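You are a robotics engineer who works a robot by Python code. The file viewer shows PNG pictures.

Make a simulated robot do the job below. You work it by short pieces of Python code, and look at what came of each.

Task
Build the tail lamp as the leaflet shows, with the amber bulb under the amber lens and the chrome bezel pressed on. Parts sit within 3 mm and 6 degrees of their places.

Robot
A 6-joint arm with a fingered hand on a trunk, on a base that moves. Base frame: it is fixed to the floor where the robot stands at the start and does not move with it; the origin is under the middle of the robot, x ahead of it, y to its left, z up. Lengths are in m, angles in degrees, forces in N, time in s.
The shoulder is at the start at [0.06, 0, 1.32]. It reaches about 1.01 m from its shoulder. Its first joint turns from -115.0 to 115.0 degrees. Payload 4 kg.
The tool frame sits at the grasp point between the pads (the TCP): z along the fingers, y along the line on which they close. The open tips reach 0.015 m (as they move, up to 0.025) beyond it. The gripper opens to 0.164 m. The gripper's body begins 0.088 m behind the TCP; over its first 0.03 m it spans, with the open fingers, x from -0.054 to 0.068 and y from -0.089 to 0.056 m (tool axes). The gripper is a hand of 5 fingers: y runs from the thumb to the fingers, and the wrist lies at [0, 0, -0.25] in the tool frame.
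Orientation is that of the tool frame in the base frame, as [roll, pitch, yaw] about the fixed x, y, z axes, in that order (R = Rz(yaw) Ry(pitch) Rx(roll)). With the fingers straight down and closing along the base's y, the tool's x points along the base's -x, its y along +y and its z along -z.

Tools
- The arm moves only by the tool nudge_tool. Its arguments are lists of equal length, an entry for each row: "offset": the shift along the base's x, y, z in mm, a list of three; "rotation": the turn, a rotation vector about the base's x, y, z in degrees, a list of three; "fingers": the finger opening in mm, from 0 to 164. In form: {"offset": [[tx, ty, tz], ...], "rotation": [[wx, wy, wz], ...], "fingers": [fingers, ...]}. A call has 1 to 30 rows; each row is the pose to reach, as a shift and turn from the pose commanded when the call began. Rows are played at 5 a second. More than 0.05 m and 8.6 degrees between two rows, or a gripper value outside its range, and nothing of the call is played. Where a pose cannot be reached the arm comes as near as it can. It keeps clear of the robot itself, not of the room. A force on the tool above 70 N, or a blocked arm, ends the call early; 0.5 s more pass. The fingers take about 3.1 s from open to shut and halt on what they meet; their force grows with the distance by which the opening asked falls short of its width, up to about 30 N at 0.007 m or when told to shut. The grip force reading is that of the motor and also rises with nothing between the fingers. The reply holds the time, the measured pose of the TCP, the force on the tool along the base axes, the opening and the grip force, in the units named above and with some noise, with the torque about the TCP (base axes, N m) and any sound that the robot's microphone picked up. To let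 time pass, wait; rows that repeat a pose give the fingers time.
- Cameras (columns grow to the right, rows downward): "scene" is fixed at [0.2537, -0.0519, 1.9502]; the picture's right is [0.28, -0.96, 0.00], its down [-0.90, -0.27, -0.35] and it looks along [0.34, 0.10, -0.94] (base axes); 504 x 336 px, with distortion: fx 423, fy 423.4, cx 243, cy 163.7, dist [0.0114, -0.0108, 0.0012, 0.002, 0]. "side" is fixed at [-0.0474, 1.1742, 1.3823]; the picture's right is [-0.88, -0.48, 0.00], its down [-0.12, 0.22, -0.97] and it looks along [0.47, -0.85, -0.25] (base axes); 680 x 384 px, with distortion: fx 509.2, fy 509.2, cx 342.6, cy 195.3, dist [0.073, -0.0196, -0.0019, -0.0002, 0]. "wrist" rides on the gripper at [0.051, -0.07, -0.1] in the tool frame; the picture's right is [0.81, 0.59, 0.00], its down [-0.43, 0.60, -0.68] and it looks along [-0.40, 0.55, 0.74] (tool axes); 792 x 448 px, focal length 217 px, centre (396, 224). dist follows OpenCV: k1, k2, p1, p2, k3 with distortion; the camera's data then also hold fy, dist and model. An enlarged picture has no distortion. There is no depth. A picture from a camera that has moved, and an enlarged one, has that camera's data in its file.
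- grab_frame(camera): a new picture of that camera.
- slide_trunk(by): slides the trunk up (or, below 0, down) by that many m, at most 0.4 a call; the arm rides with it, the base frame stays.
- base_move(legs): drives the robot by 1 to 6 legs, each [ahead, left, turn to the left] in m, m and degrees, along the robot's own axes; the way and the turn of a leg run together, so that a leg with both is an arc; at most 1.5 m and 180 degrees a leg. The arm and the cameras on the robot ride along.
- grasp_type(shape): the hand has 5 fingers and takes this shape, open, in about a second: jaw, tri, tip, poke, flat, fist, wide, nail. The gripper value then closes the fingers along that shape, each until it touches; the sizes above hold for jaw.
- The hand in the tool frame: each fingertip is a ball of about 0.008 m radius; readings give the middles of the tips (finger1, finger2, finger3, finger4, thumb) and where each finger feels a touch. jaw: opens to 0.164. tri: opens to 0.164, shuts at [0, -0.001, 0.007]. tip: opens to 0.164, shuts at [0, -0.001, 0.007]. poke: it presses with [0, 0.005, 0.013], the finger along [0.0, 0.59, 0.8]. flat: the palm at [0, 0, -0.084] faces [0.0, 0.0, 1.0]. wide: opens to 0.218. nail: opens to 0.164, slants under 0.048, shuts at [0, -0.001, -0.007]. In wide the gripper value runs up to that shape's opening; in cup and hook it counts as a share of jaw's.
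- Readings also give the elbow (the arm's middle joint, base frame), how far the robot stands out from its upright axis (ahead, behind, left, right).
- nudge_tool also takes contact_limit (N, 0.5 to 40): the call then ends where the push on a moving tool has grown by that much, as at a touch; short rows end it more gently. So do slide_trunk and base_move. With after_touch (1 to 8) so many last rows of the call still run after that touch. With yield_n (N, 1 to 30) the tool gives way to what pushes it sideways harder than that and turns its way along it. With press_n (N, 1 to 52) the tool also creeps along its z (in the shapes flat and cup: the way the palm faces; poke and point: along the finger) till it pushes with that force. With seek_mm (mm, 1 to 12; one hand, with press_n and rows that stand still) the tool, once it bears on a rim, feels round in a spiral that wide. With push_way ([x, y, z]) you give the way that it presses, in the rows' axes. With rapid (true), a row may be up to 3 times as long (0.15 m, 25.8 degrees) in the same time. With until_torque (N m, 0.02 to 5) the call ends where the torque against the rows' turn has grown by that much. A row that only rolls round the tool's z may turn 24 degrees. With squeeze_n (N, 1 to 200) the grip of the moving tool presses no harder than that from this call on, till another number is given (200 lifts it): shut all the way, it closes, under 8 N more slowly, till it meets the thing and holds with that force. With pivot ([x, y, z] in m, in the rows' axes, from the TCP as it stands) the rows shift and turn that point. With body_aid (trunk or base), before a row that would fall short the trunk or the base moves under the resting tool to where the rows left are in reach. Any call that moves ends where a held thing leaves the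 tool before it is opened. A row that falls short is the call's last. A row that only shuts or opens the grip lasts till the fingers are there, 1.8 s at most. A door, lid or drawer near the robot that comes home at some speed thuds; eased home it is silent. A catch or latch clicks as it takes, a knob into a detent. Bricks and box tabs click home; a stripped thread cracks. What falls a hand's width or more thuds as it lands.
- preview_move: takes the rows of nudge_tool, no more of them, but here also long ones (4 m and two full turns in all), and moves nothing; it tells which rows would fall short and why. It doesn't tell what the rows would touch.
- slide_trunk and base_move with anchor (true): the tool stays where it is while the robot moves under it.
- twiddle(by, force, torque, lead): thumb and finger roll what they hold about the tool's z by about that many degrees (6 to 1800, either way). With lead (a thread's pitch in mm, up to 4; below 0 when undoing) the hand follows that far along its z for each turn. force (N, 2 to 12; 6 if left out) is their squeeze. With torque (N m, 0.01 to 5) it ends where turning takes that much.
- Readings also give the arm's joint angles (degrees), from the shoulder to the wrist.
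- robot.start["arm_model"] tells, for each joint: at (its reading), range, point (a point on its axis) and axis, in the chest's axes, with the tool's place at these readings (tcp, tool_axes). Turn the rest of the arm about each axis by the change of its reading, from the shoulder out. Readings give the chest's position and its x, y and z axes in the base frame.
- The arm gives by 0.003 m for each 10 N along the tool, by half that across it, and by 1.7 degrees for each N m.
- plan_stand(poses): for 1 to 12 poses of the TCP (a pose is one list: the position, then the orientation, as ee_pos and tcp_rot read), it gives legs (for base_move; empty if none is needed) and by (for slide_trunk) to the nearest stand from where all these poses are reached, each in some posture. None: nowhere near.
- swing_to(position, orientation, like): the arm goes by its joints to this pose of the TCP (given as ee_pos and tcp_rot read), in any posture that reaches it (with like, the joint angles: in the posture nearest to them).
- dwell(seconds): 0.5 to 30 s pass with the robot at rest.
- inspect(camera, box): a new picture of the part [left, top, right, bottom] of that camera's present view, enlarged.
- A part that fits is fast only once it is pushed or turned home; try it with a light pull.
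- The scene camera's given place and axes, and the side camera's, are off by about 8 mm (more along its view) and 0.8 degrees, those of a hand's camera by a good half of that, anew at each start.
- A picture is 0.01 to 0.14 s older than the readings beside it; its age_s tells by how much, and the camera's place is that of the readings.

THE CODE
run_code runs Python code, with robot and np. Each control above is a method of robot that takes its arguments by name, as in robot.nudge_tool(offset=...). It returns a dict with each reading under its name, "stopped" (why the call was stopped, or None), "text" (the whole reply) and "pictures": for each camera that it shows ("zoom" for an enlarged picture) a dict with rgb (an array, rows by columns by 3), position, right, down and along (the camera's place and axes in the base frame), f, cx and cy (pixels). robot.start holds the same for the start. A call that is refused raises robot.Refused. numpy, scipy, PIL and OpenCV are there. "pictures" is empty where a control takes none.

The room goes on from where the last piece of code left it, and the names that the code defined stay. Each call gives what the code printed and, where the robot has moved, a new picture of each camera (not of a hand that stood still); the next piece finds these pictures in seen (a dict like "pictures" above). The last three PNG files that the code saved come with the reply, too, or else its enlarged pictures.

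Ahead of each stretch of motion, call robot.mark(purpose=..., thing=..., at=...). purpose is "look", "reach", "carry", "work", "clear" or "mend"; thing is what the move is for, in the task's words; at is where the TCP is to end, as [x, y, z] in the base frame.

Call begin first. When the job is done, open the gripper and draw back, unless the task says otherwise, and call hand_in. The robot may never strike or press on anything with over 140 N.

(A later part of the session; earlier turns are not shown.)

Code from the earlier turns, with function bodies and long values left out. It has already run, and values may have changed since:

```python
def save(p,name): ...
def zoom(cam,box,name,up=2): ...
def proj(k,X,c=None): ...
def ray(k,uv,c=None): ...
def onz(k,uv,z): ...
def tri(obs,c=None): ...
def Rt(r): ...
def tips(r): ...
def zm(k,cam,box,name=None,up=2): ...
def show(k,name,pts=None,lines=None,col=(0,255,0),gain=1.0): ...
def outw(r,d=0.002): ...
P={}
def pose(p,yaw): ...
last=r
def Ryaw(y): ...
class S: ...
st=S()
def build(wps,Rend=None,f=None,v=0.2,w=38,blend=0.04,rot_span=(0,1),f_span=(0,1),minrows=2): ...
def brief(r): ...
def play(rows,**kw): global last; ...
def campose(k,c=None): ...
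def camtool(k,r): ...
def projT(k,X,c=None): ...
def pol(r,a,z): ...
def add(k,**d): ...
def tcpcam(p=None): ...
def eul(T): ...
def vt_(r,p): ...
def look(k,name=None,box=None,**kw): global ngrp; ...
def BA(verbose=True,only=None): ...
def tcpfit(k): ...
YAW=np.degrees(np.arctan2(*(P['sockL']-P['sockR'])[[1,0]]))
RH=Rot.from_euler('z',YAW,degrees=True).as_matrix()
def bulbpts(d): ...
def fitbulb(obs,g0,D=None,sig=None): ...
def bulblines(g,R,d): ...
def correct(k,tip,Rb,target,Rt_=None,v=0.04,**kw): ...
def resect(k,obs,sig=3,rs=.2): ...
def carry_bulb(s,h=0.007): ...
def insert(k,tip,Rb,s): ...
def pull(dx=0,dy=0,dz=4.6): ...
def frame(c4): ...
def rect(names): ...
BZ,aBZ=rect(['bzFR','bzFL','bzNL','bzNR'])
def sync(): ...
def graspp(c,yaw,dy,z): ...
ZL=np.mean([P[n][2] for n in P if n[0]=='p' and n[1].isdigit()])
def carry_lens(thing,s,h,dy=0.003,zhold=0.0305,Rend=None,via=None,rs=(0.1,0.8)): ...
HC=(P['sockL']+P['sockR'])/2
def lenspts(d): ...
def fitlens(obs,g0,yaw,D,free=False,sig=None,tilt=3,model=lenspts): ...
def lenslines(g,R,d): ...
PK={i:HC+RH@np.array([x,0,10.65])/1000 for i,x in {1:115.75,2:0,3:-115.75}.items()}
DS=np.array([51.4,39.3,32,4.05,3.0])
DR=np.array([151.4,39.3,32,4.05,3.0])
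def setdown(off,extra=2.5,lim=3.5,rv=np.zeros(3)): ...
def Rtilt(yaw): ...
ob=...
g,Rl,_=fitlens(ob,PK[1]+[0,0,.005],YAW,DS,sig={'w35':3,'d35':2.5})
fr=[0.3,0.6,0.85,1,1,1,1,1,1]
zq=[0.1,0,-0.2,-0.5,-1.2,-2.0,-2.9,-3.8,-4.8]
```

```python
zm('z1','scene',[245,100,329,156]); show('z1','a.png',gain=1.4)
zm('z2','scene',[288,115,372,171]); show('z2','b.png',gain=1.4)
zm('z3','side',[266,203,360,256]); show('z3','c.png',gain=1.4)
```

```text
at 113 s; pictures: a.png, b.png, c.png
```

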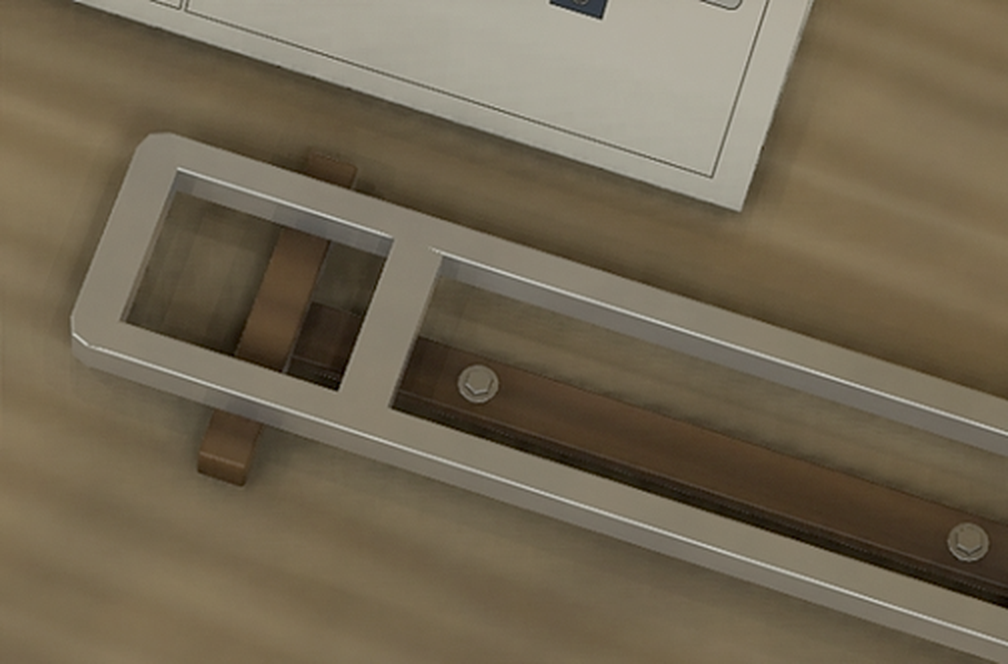

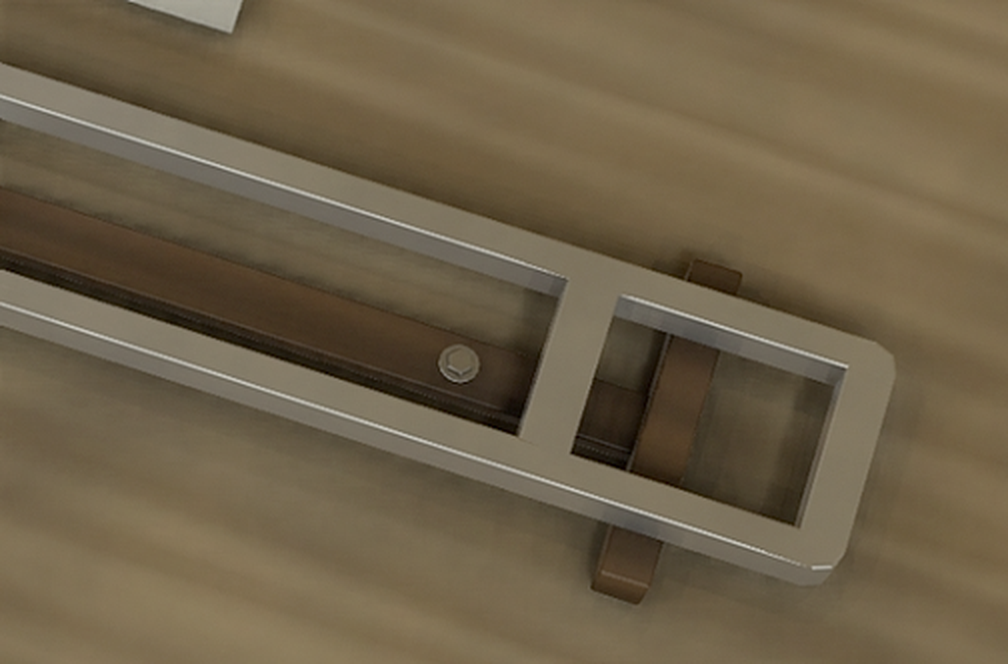

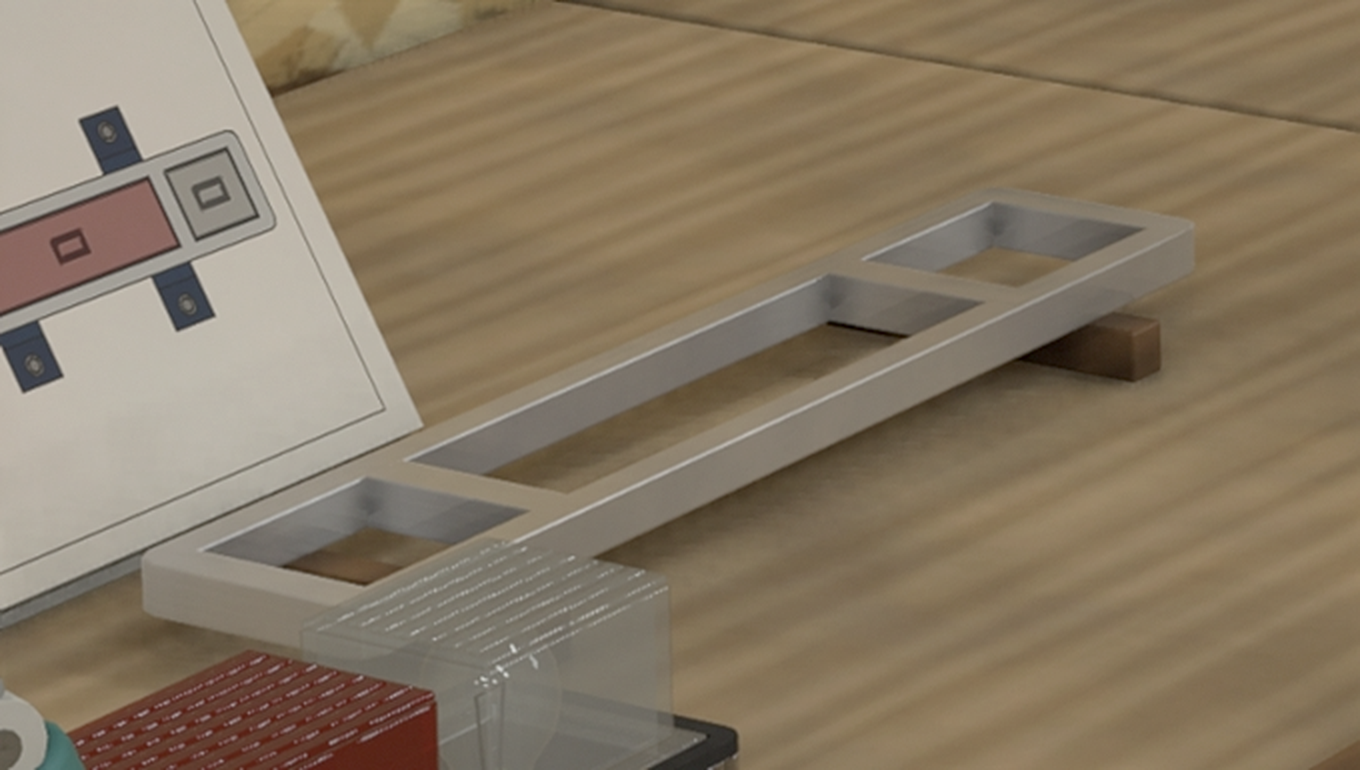

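```python
def bezpts(d):
    a,b,c,w=d[:4]; m={}
    for i,(xl,xr) in {1:(a,b),2:(c,-c),3:(-b,-a)}.items():
        for e,x in (('L',xl),('R',xr)):
            for s,y in (('N',w),('F',-w)): m['%d%s%s'%(i,s,e)]=np.array([x,y,0])/1000
    return m
obz={'z1':{'1FL':(177,169),'1FR':(393,236),'1NL':(119,320),'1NR':(339,391),'2FL':(440,251),'2NL':(389,407)},
     'z2':{'2FR':(568,278),'2NR':(520,437),'3FL':(619,294),'3NL':(569,453),'3FR':(848,367),'3NR':(799,527)},
     'z3':{'1FL':(199,550),'1FR':(366,477),'1NR':(531,511),'2FL':(404,460),'2NL':(567,493),'2FR':(829,274),'2NR':(985,302),'3FL':(862,260),'3NL':(1018,287),'3FR':(993,202),'3NR':(1148,229)}}
gB,RB,DZ=fitlens(obz,BZ,YAW,[142.4,89,76.6,20.8],free=True,tilt=.05,model=bezpts)
zb=gB[2]
for k,uv in [('z1',(300,407)),('z1',(700,536)),('z2',(500,466)),('z1',(600,267)),('z2',(400,185)),('z1',(105,240)),('z2',(870,460))]: print(k,RB.T@(onz(k,uv,zb)-gB)*1000)
# thickness from the side view
for t in (0.009,0.010,0.011,0.012): print(t,proj('z3',gB+RB@np.array([0,0.030,0])),proj('z3',gB+RB@np.array([0,0.030,-t])))
for k,uv in [('d36',(450,548)),('d36',(800,478))]: print('housing top edge',RH.T@(onz(k,uv,ZL)-HC)*1000)
print(RH.T@(onz('h1',(600,245),ZL+.003)-HC)*1000,RH.T@(onz('h1',(95,220),ZL+.003)-HC)*1000)
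print('leaflet',onz('z1',(743,211),0.882),onz('z1',(75,0),0.882), tri({'s0':(340,14),'d0':(254,146)}))
```

```text
base [ 0.7541 -0.0862  0.9029] rot [ 0.0189 -0.0011  0.0024] dims [142.8695  89.064   76.8852  20.9544]
{'z1': {'1FL': [1, 0], '1FR': [1, 3], '1NL': [0, 1], '1NR': [-1, 0], '2FL': [3, 3], '2NL': [-2, 1]}, 'z2': {'2FR': [0, 1], '2NR': [-1, 0], '3FL': [0, 1], '3NL': [1, 1], '3FR': [-2, 1], '3NR': [1, 1]}, 'z3': {'1FL': [-2, 0], '1FR': [0, -1], '1NR': [-1, 0], '2FL': [-1, 0], '2NL': [-1, 1], '2FR': [0, -1], '2NR': [1, -1], '3FL': [-2, -1], '3NL': [-2, 0], '3FR': [-1, -1], '3NR': [-2, -1]}}
z1 [96.0428 27.6543 -0.0318]
z1 [-0.8022 27.3948  0.0002]
z2 [-74.7806  29.3      0.0247]
z1 [ 41.3114 -30.2523  -0.0136]
z2 [-33.7045 -30.7657   0.0112]
z1 [152.9262   2.3414  -0.0506]
z2 [-153.6511   -0.6122    0.0508]
0.009 [819.696 400.555] [820.4968 441.2705]
0.01 [819.696 400.555] [820.5857 445.7874]
0.011 [819.696 400.555] [820.6745 450.3029]
0.012 [819.696 400.555] [820.7633 454.817 ]
housing top edge [150.3435  -2.373   10.6753]
housing top edge [102.5671  26.4442  10.6753]
[ 38.7594 -32.2614  13.6753] [150.9732   1.236   13.6753]
leaflet [ 0.8215 -0.076   0.882 ] [0.8319 0.0939 0.882 ] [ 0.9721 -0.0834  1.1465]
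at 113 s; pictures: none, as the robot has not moved
```

```python
robot.mark(purpose='clear',thing='amber lens',at=[0.644,0.421,1.0])
r=play(dict(offset=[[0,0.4,0.6],[0,0.4,0.6]],rotation=[[0,0,0]]*2,fingers=[46,60])); sync()
gz=gB+Ryaw(YAW).apply([0,0.0038,0]); gz[2]=gB[2]+0.0012
robot.mark(purpose='reach',thing='chrome bezel',at=gz.round(4).tolist())
p0=st.p.copy(); hov=gz+[0,0,0.02]
rows=build([[p0[0],p0[1],1.015],[gz[0]-0.005,gz[1],0.995],hov],Ryaw(YAW),f=84,v=0.2,blend=[0.035,0.05],rot_span=(0.1,0.6),f_span=(0.1,0.7))
pv=robot.preview_move(**rows)['text']; print(pv[:40], len(rows['offset']))
r=play(rows)
for n,v in bezpts(DZ).items(): P['Z'+n]=gB+RB@v
look('w37','a.png',gain=1.3,pts=[P[n] for n in P if n[0]=='Z'])
zm('d37','side',[200,235,330,309]); show('d37','b.png',gain=1.6,lines=lenslines(PK[1],RH,DS)+lenslines(PK[2],RH,DR)+lenslines(PK[3],RH,DS))
```

```text
{'stopped': None, 't': 115.0, 'ee_pos': [0.6449, 0.4222, 0.9574], 'tcp_rot': [-178.8, 10.5, 86.7], 'wrist_force': [-0.2, 0.5, -0.1], 'ft_torque': [-0.03, -0.01, -0.02], 'width': 0.061, 'grasp_force': 0.0, 'fingertips': [[0.1093, -0.0353, -0.0086], [0.0221, 0.0303, 0.0066], [-0.022, 0.0313, 0.0069], [-0.111, -0.0366, -0.0087], [0.0, -0.038, 0.006]], 'joint angles': [-46.4, 60.3, 0.0, 74.2, -7.2, 54.3, 54.4], "joints allow a turn about the tool's z of": [110.0, -220.0]}
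sync [0.6452 0.4225 0.9586] [0.6449, 0.4222, 0.9574] [0.645  0.4226 0.9578]
every row is in reach
fingertips at the  20
{'stopped': None, 't': 120.1, 'ee_pos': [0.7581, -0.0872, 0.9267], 'tcp_rot': [179.7, 0.2, 86.3], 'wrist_force': [0.1, 0.1, -0.9], 'ft_torque': [-0.02, 0.02, -0.02], 'width': 0.0822, 'grasp_force': 0.0, 'fingertips': [[0.1121, -0.0372, -0.0103], [0.0288, 0.0399, 0.0066], [-0.0293, 0.0407, 0.0074], [-0.1121, -0.0364, -0.0112], [-0.0002, -0.0484, 0.0073]], 'joint angles': [8.9, 53.7, 0.0, 94.4, -0.2, 31.6, -5.1], "joints allow a turn about the tool's z of": [170.0, -160.0]}
at 120 s; pictures: scene, wrist, side, a.png, b.png
```

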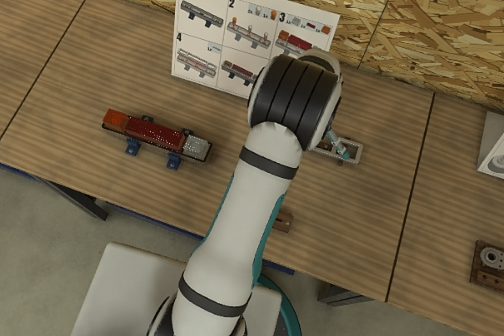

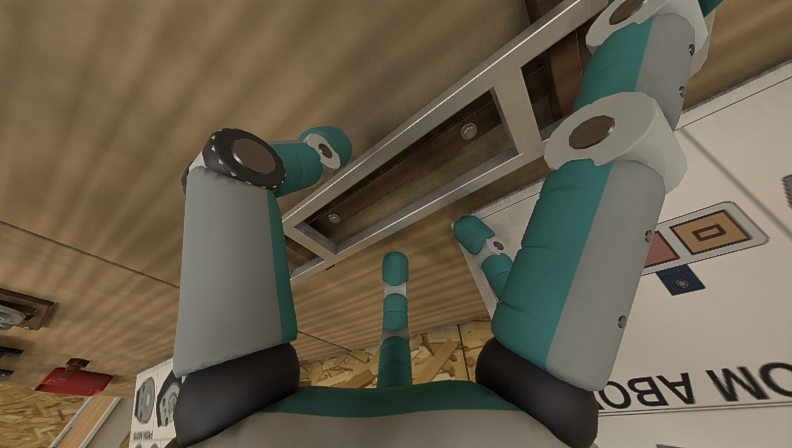

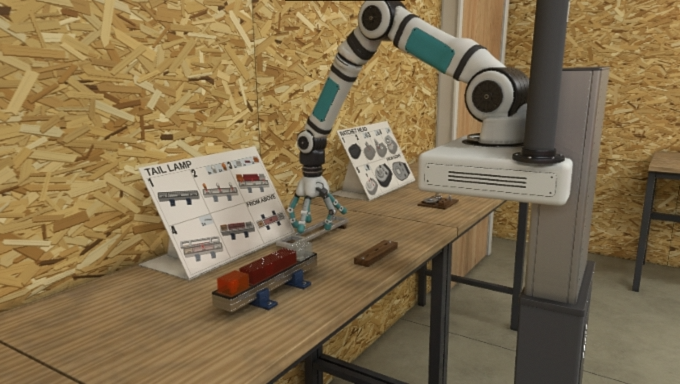

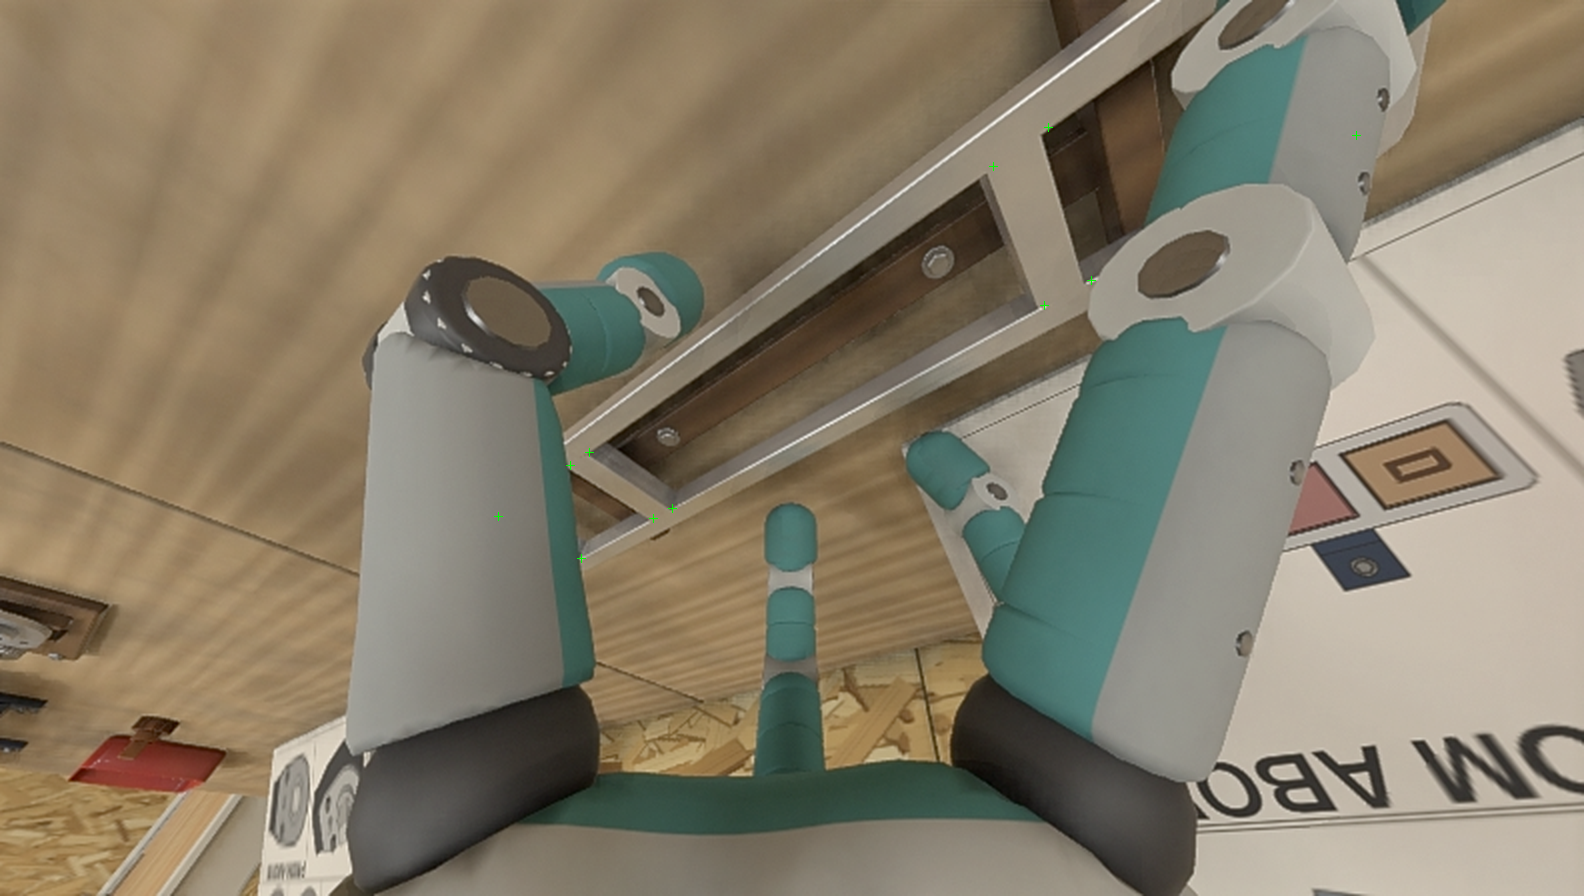

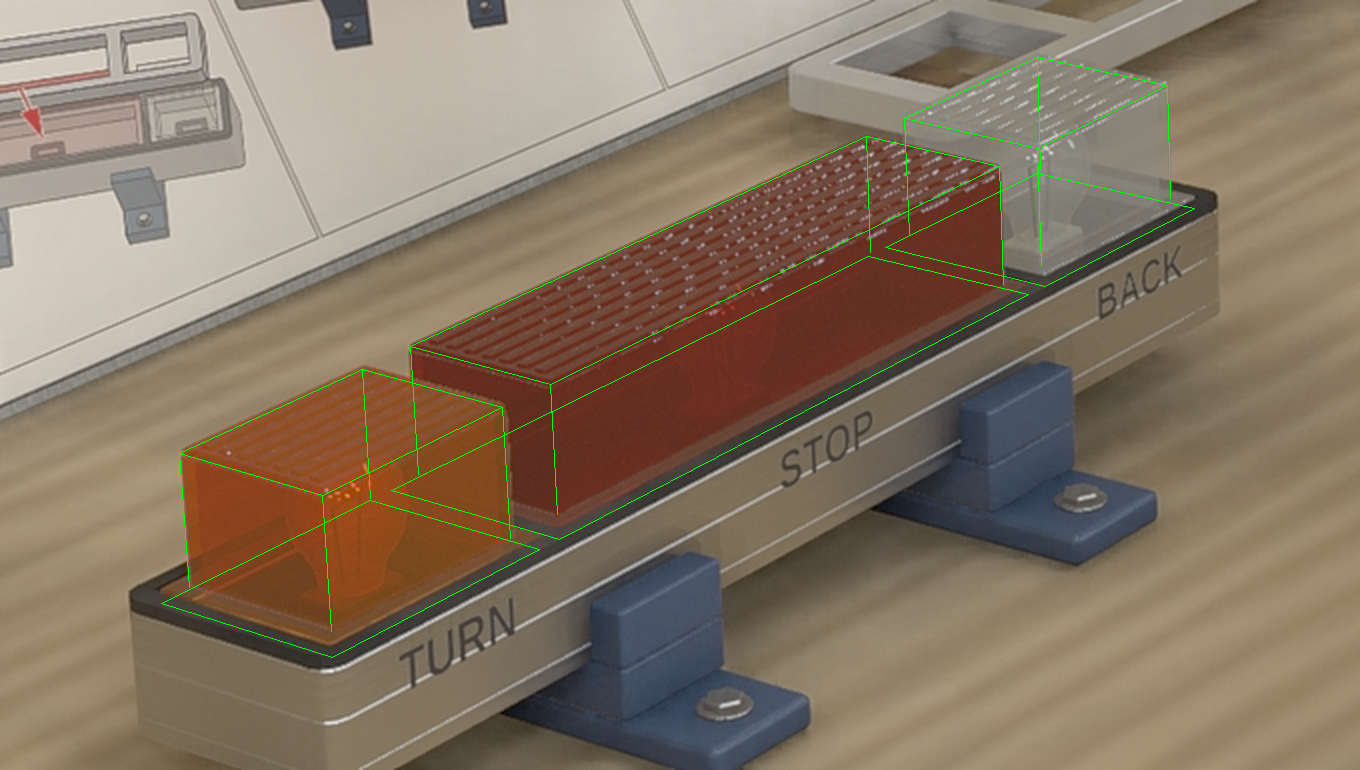

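```python
resect('w37',{'Z2NL':(990,173),'Z2FL':(1043,309),'Z1NR':(1041,134),'Z1FR':(1086,284),'Z2NR':(589,455),'Z2FR':(671,510),'Z3FL':(653,519),'Z3FR':(582,559)},sig=1.5)
o,T=tcpfit('w37'); gz[2]=gB[2]+0.0014; d=gz-o; print(d*1000)
r=play(build([st.p+d],v=0.04))
look('w38','a.png',[260,50,580,320],gain=1.3,pts=[P[n] for n in P if n[0]=='Z'])
zm('d38','side',[266,195,360,252]); show('d38','b.png',gain=1.4)
```

```text
resect [ 0.6 -0.6 -1. ] [ 0.   -0.   -0.01] [-1. -0. -3. -0.  2.  0.  1. -0.  0. -1.  1. -0.  0.  1. -1.  0.]
tcp [ 0.7573 -0.0857  0.9241] [179.8312   0.104   86.2903]
[  0.622   -0.6906 -19.8556]
{'stopped': None, 't': 121.2, 'ee_pos': [0.759, -0.0866, 0.9045], 'tcp_rot': [179.7, 0.2, 86.3], 'wrist_force': [0.0, -0.8, 0.8], 'ft_torque': [0.0, 0.01, 0.02], 'width': 0.0822, 'grasp_force': 0.1, 'fingertips': [[0.1121, -0.0372, -0.0103], [0.0288, 0.0399, 0.0066], [-0.0293, 0.0407, 0.0074], [-0.1121, -0.0364, -0.0112], [-0.0002, -0.0484, 0.0073]], 'joint angles': [9.0, 56.3, 0.0, 93.1, -0.2, 30.2, -5.2], "joints allow a turn about the tool's z of": [170.0, -160.0]}
at 121 s; pictures: scene, wrist, side, a.png, b.png
```

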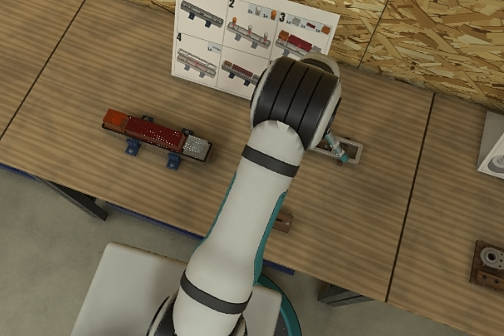

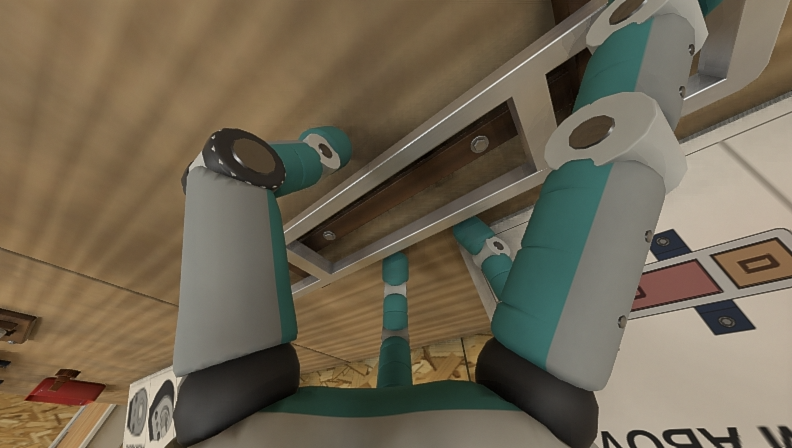

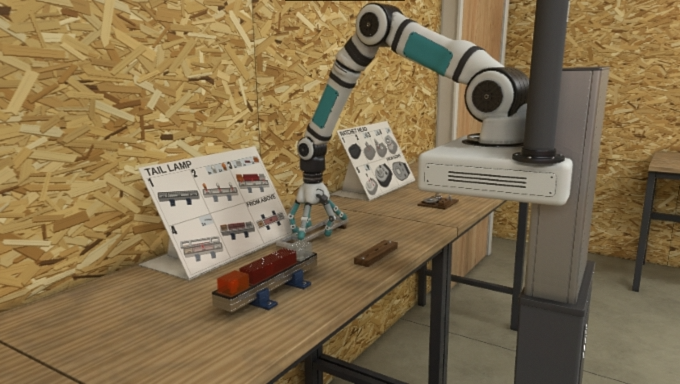

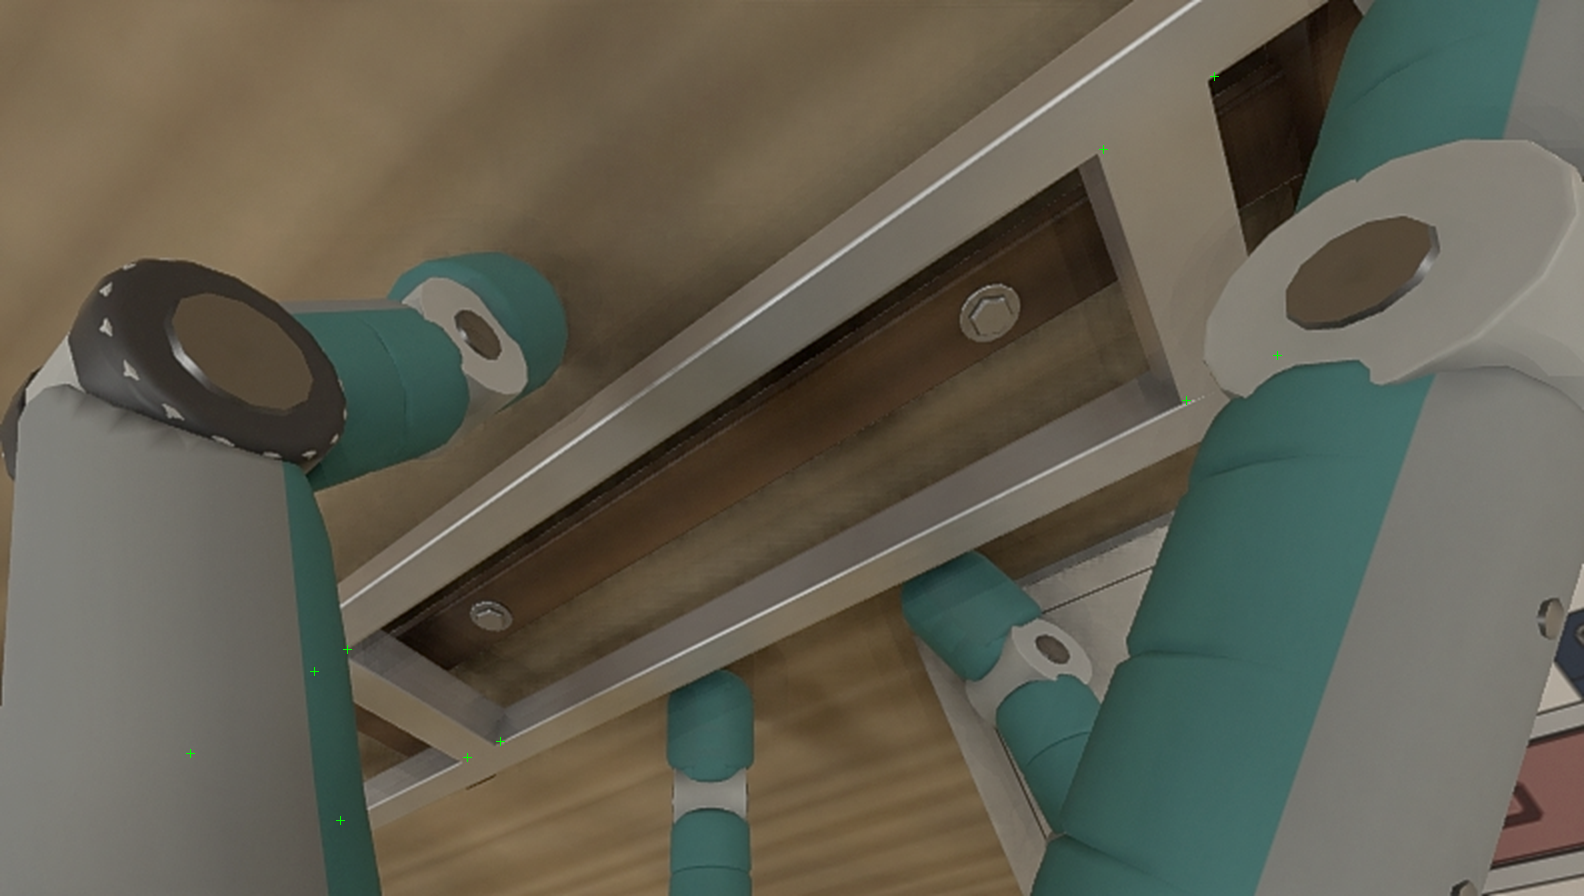

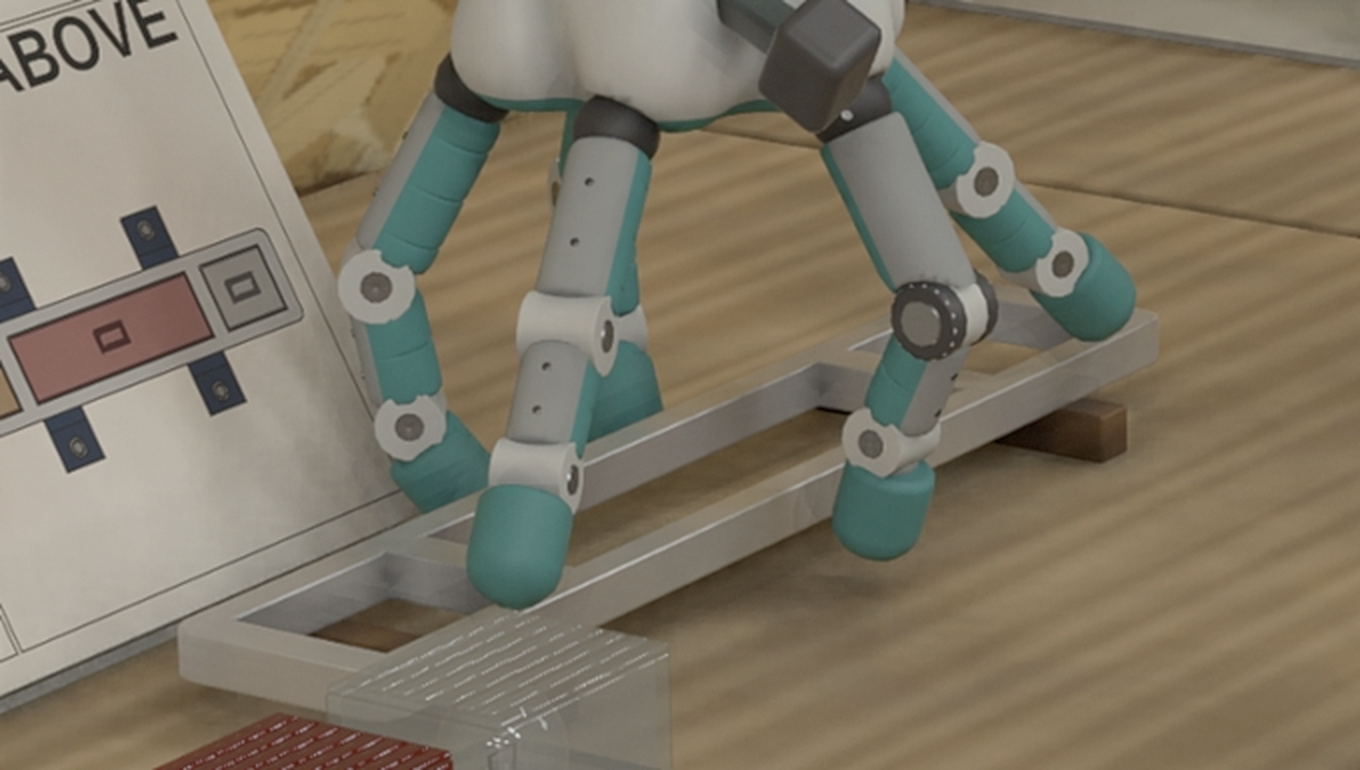

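```python
look('w39','w39.png')
zm('s39','side',[0,0,680,384],'s39.png')
zm('c39','scene',[0,0,504,336],'c39.png')
print(last['text'])
```

```text
t: 121.2
ee_pos: [0.759, -0.0866, 0.9045]
tcp_rot: [179.7, 0.2, 86.3]
wrist_force: [0.0, -0.8, 0.8]
ft_torque: [0.0, 0.01, 0.02]
width: 0.0822
grasp_force: 0.1
shape: tri
fingertips: [[0.1121, -0.0372, -0.0103], [0.0288, 0.0399, 0.0066], [-0.0293, 0.0407, 0.0074], [-0.1121, -0.0364, -0.0112], [-0.0002, -0.0484, 0.0073]]
joint angles: [9.0, 56.3, 0.0, 93.1, -0.2, 30.2, -5.2]
elbow: [0.5185, -0.0484, 1.4831]
joints allow a turn about the tool's z of: [170.0, -160.0]
trunk travel left (down, up): [-0.848, 0.142]
robot x, y, heading: [0.1495, -0.0027, 0.0]
stands out: [0.686, 0.331, 0.308, 0.308]
chest position: [0.1502, 0.001, 1.3194]
chest axes: [[1.0, -0.0014, -0.0021], [0.0014, 1.0, -0.0004], [0.0021, 0.0004, 1.0]]
at 121 s; pictures: w39.png, s39.png, c39.png
```

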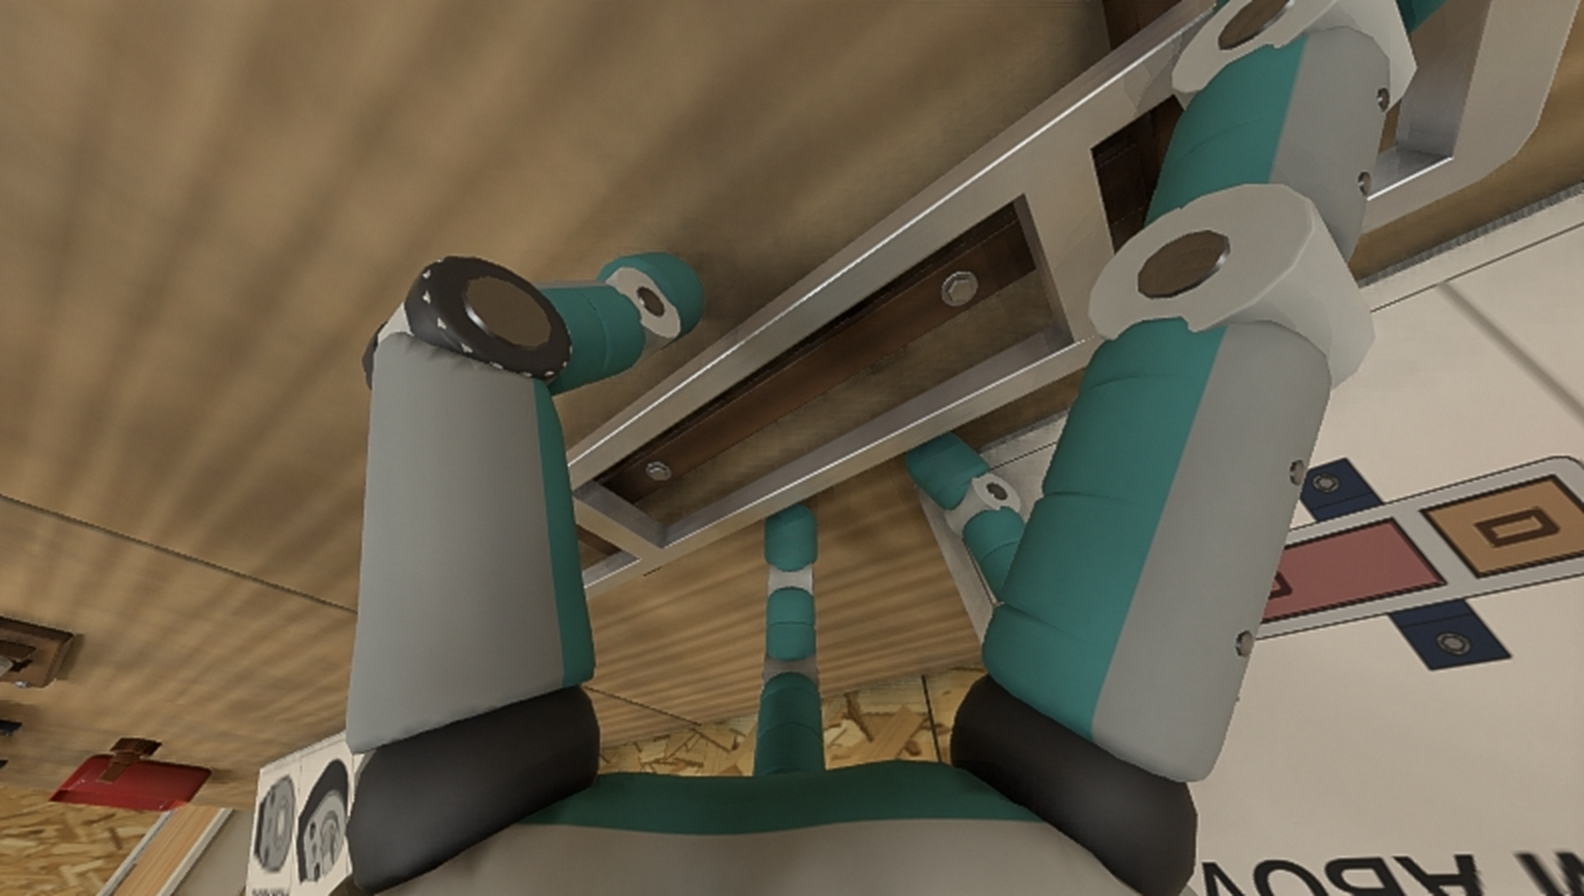

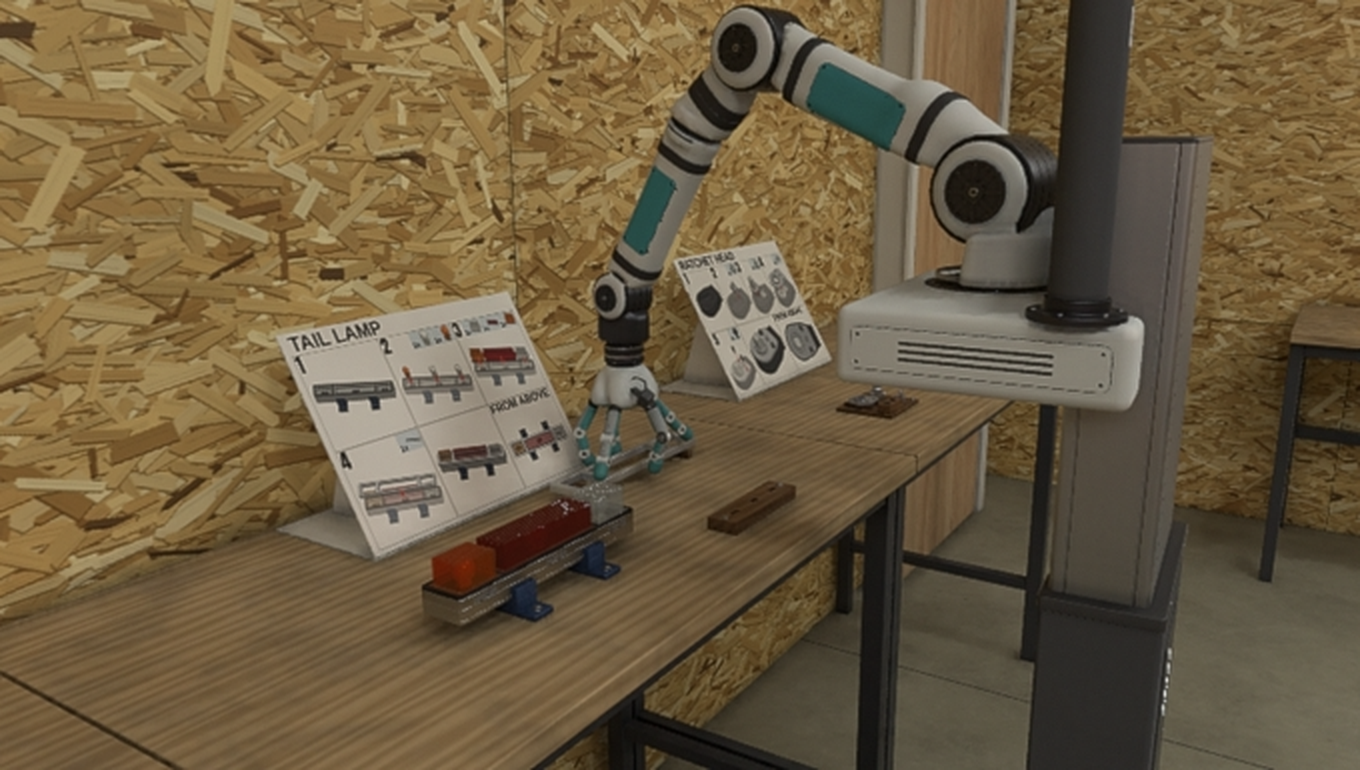

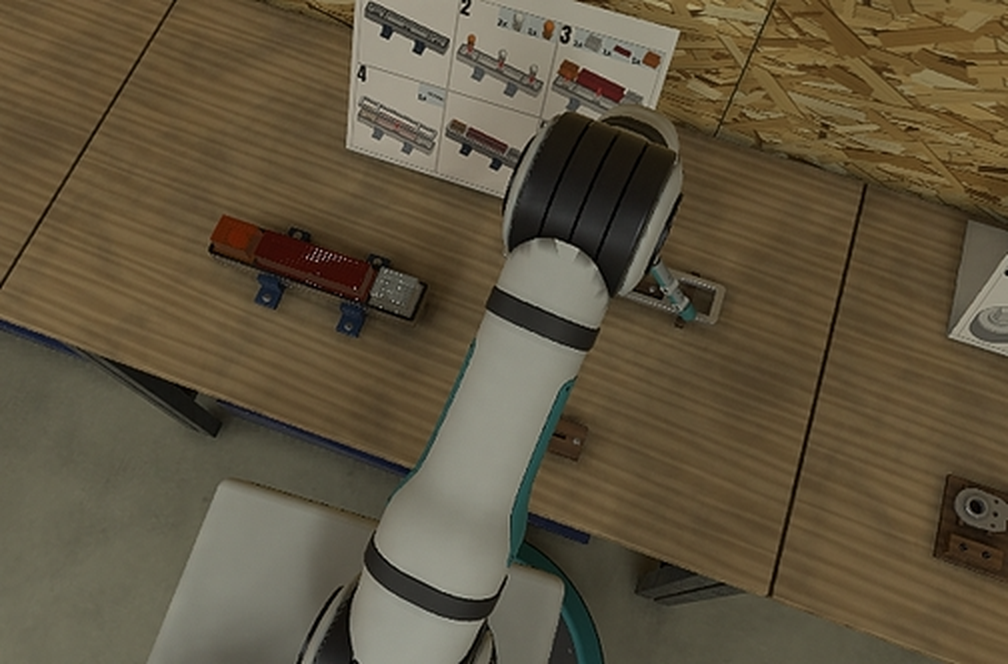

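```python
robot.mark(purpose='reach',thing='chrome bezel',at=[float(x) for x in st.p])
r=play(dict(offset=[[0,0,0]]*5,rotation=[[0,0,0]]*5,fingers=[76,68,60,55,55]),squeeze_n=25)
print(r['text'])
look('w40','w40.png')
zm('s40','side',[255,180,375,260],'s40.png')
```

```text
{'stopped': None, 't': 123.2, 'ee_pos': [0.7587, -0.0865, 0.9048], 'tcp_rot': [179.8, 0.1, 86.3], 'wrist_force': [-0.2, 0.0, 1.1], 'mean force': [-0.21, 0.13, 0.14], 'ft_torque': [-0.01, 0.05, 0.0], 'width': 0.063, 'grasp_force': 24.5, 'fingertips': [[0.1073, -0.0346, -0.0053], [0.0204, 0.0314, 0.0063], [-0.0211, 0.0307, 0.0057], [-0.1053, -0.0348, -0.0048], [-0.0002, -0.0365, 0.0059]], 'touch': [[0.1066, -0.033, 0.0016], [0.0214, 0.025, 0.0062], [-0.0214, 0.0262, 0.0062], [-0.1061, -0.0328, 0.0009], [0.0, -0.0331, 0.0058]], 'joint angles': [9.0, 56.3, 0.0, 93.1, -0.2, 30.4, -5.2], "joints allow a turn about the tool's z of": [170.0, -160.0]}
t: 123.2
ee_pos: [0.7587, -0.0865, 0.9048]
tcp_rot: [179.8, 0.1, 86.3]
wrist_force: [-0.2, 0.0, 1.1]
mean force: [-0.21, 0.13, 0.14]
ft_torque: [-0.01, 0.05, 0.0]
width: 0.063
grasp_force: 24.5
shape: tri
fingertips: [[0.1073, -0.0346, -0.0053], [0.0204, 0.0314, 0.0063], [-0.0211, 0.0307, 0.0057], [-0.1053, -0.0348, -0.0048], [-0.0002, -0.0365, 0.0059]]
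touch: [[0.1066, -0.033, 0.0016], [0.0214, 0.025, 0.0062], [-0.0214, 0.0262, 0.0062], [-0.1061, -0.0328, 0.0009], [0.0, -0.0331, 0.0058]]
joint angles: [9.0, 56.3, 0.0, 93.1, -0.2, 30.4, -5.2]
elbow: [0.5185, -0.0484, 1.4831]
joints allow a turn about the tool's z of: [170.0, -160.0]
trunk travel left (down, up): [-0.848, 0.142]
robot x, y, heading: [0.1495, -0.0027, 0.0]
stands out: [0.681, 0.331, 0.308, 0.308]
chest position: [0.15, 0.0011, 1.3194]
chest axes: [[1.0, -0.0014, -0.0019], [0.0014, 1.0, -0.0005], [0.0019, 0.0005, 1.0]]
at 123 s; pictures: scene, wrist, side, w40.png, s40.png
```

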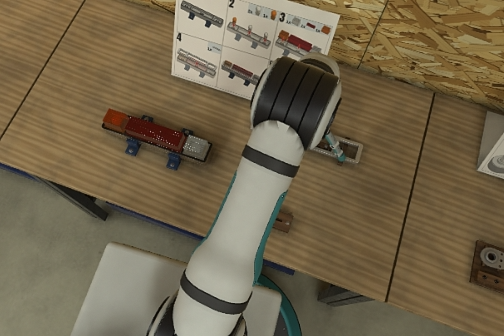

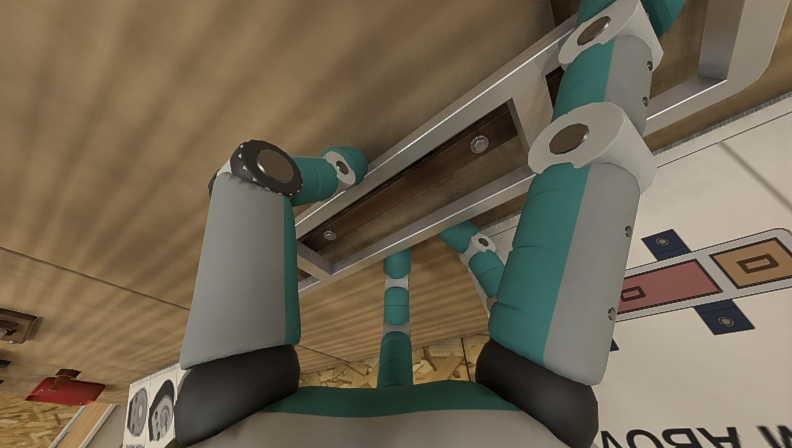

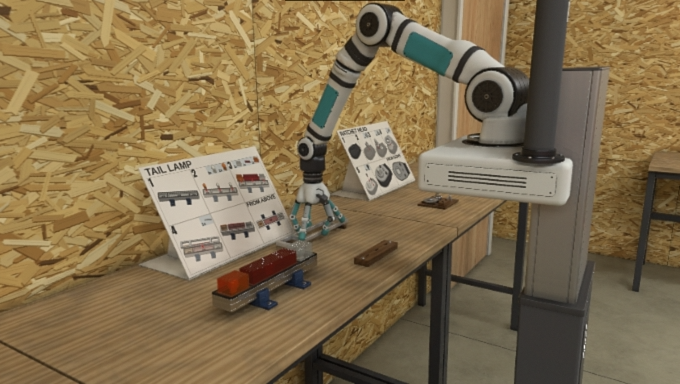

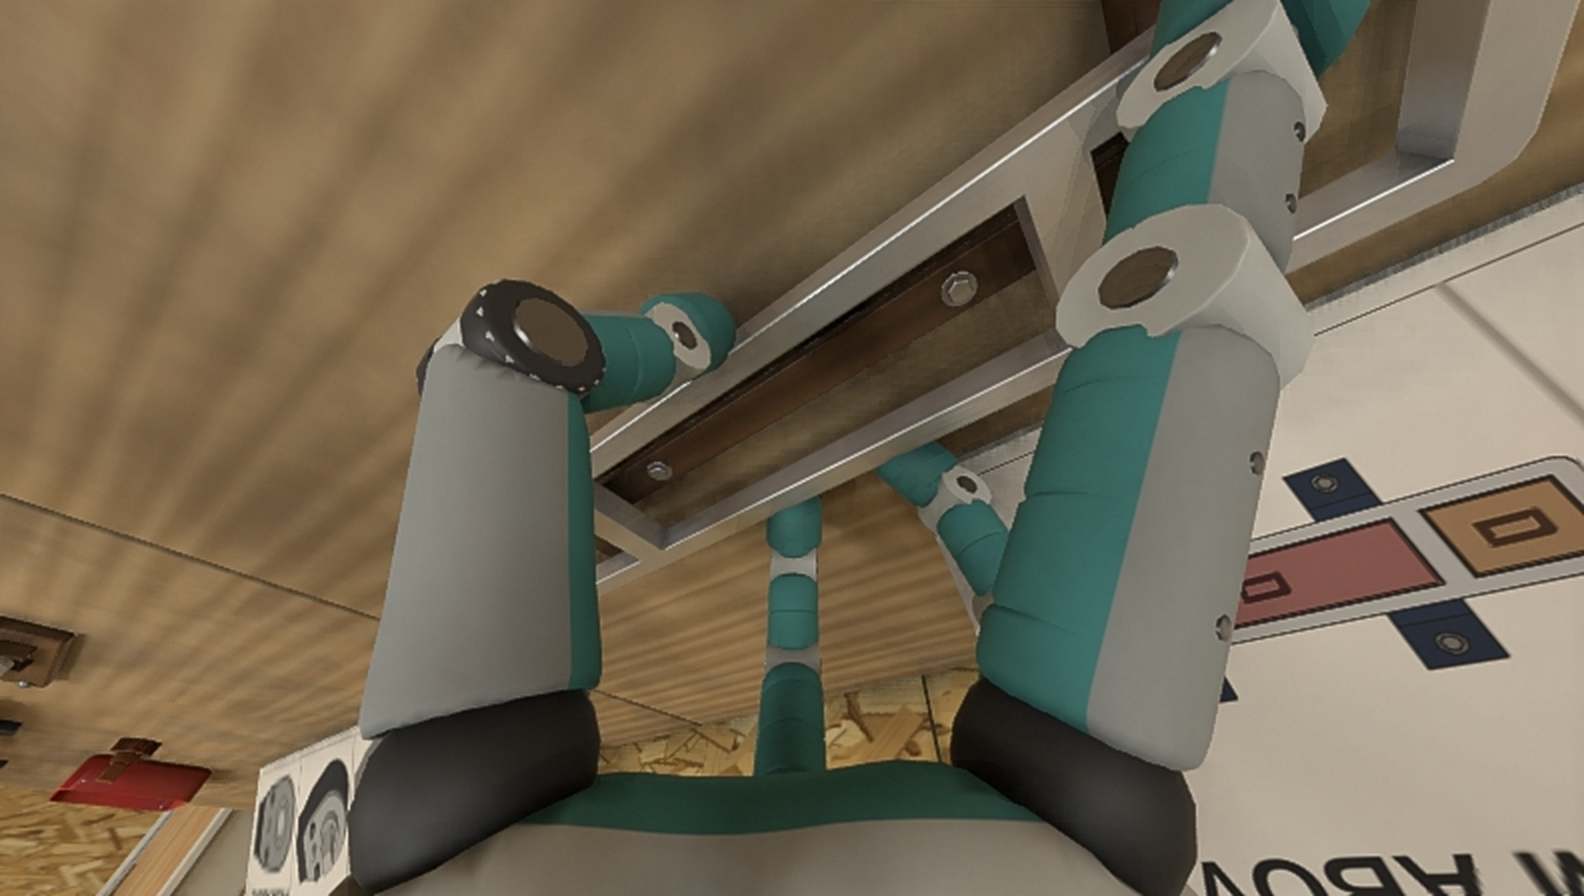

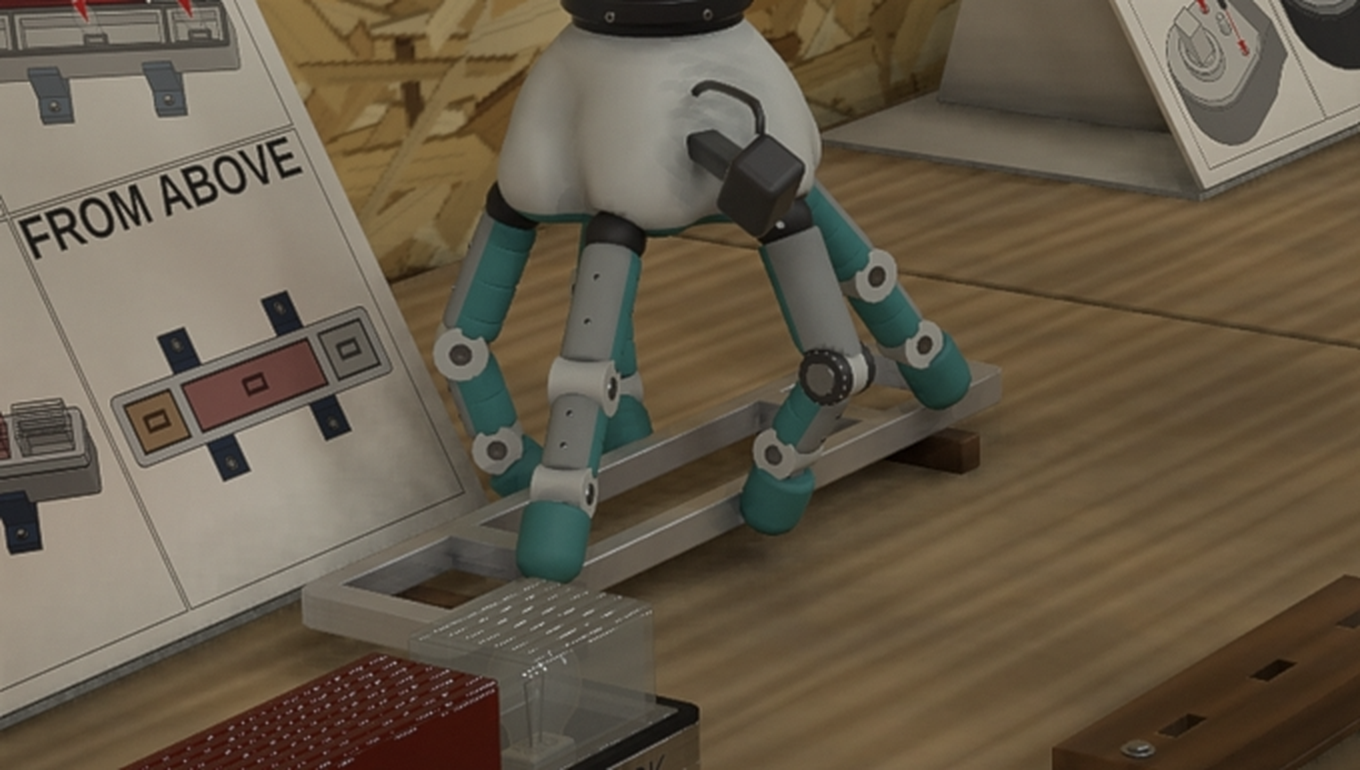

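```python
p0=st.p.copy()
tgt=p0+np.r_[HC[:2]-gB[:2],0.0775]
print(tgt)
robot.mark(purpose='carry',thing='chrome bezel',at=[float(tgt[0]),float(tgt[1]),0.943])
rows=build([p0+[0,0,0.045],p0+[-0.035,0.06,0.102],tgt+[0.003,-0.03,0.022],tgt],v=0.17,blend=[0.025,0.05,0.03])
print(len(rows['offset'])); print(np.round(rows['offset']))
pv=robot.preview_move(**rows); print(pv['text'])
```

```text
[0.6369 0.3007 0.9817]
18
[[   0.    0.    5.]
 [   0.    0.   18.]
 [  -2.    3.   40.]
 [ -12.   20.   64.]
 [ -25.   43.   84.]
 [ -36.   71.   97.]
 [ -47.  101.  101.]
 [ -55.  133.  101.]
 [ -64.  164.  101.]
 [ -73.  196.  101.]
 [ -82.  228.  101.]
 [ -91.  259.  100.]
 [-100.  291.  100.]
 [-109.  322.  100.]
 [-116.  352.   96.]
 [-120.  373.   88.]
 [-121.  384.   80.]
 [-122.  388.   78.]]
every row is in reach
fingertips at the last pose, as now bent (base frame): [[0.609, 0.408, 0.986], [0.669, 0.318, 0.975], [0.666, 0.276, 0.975], [0.595, 0.196, 0.986], [0.6, 0.302, 0.975]]
at 123 s; pictures: scene, wrist, side
```

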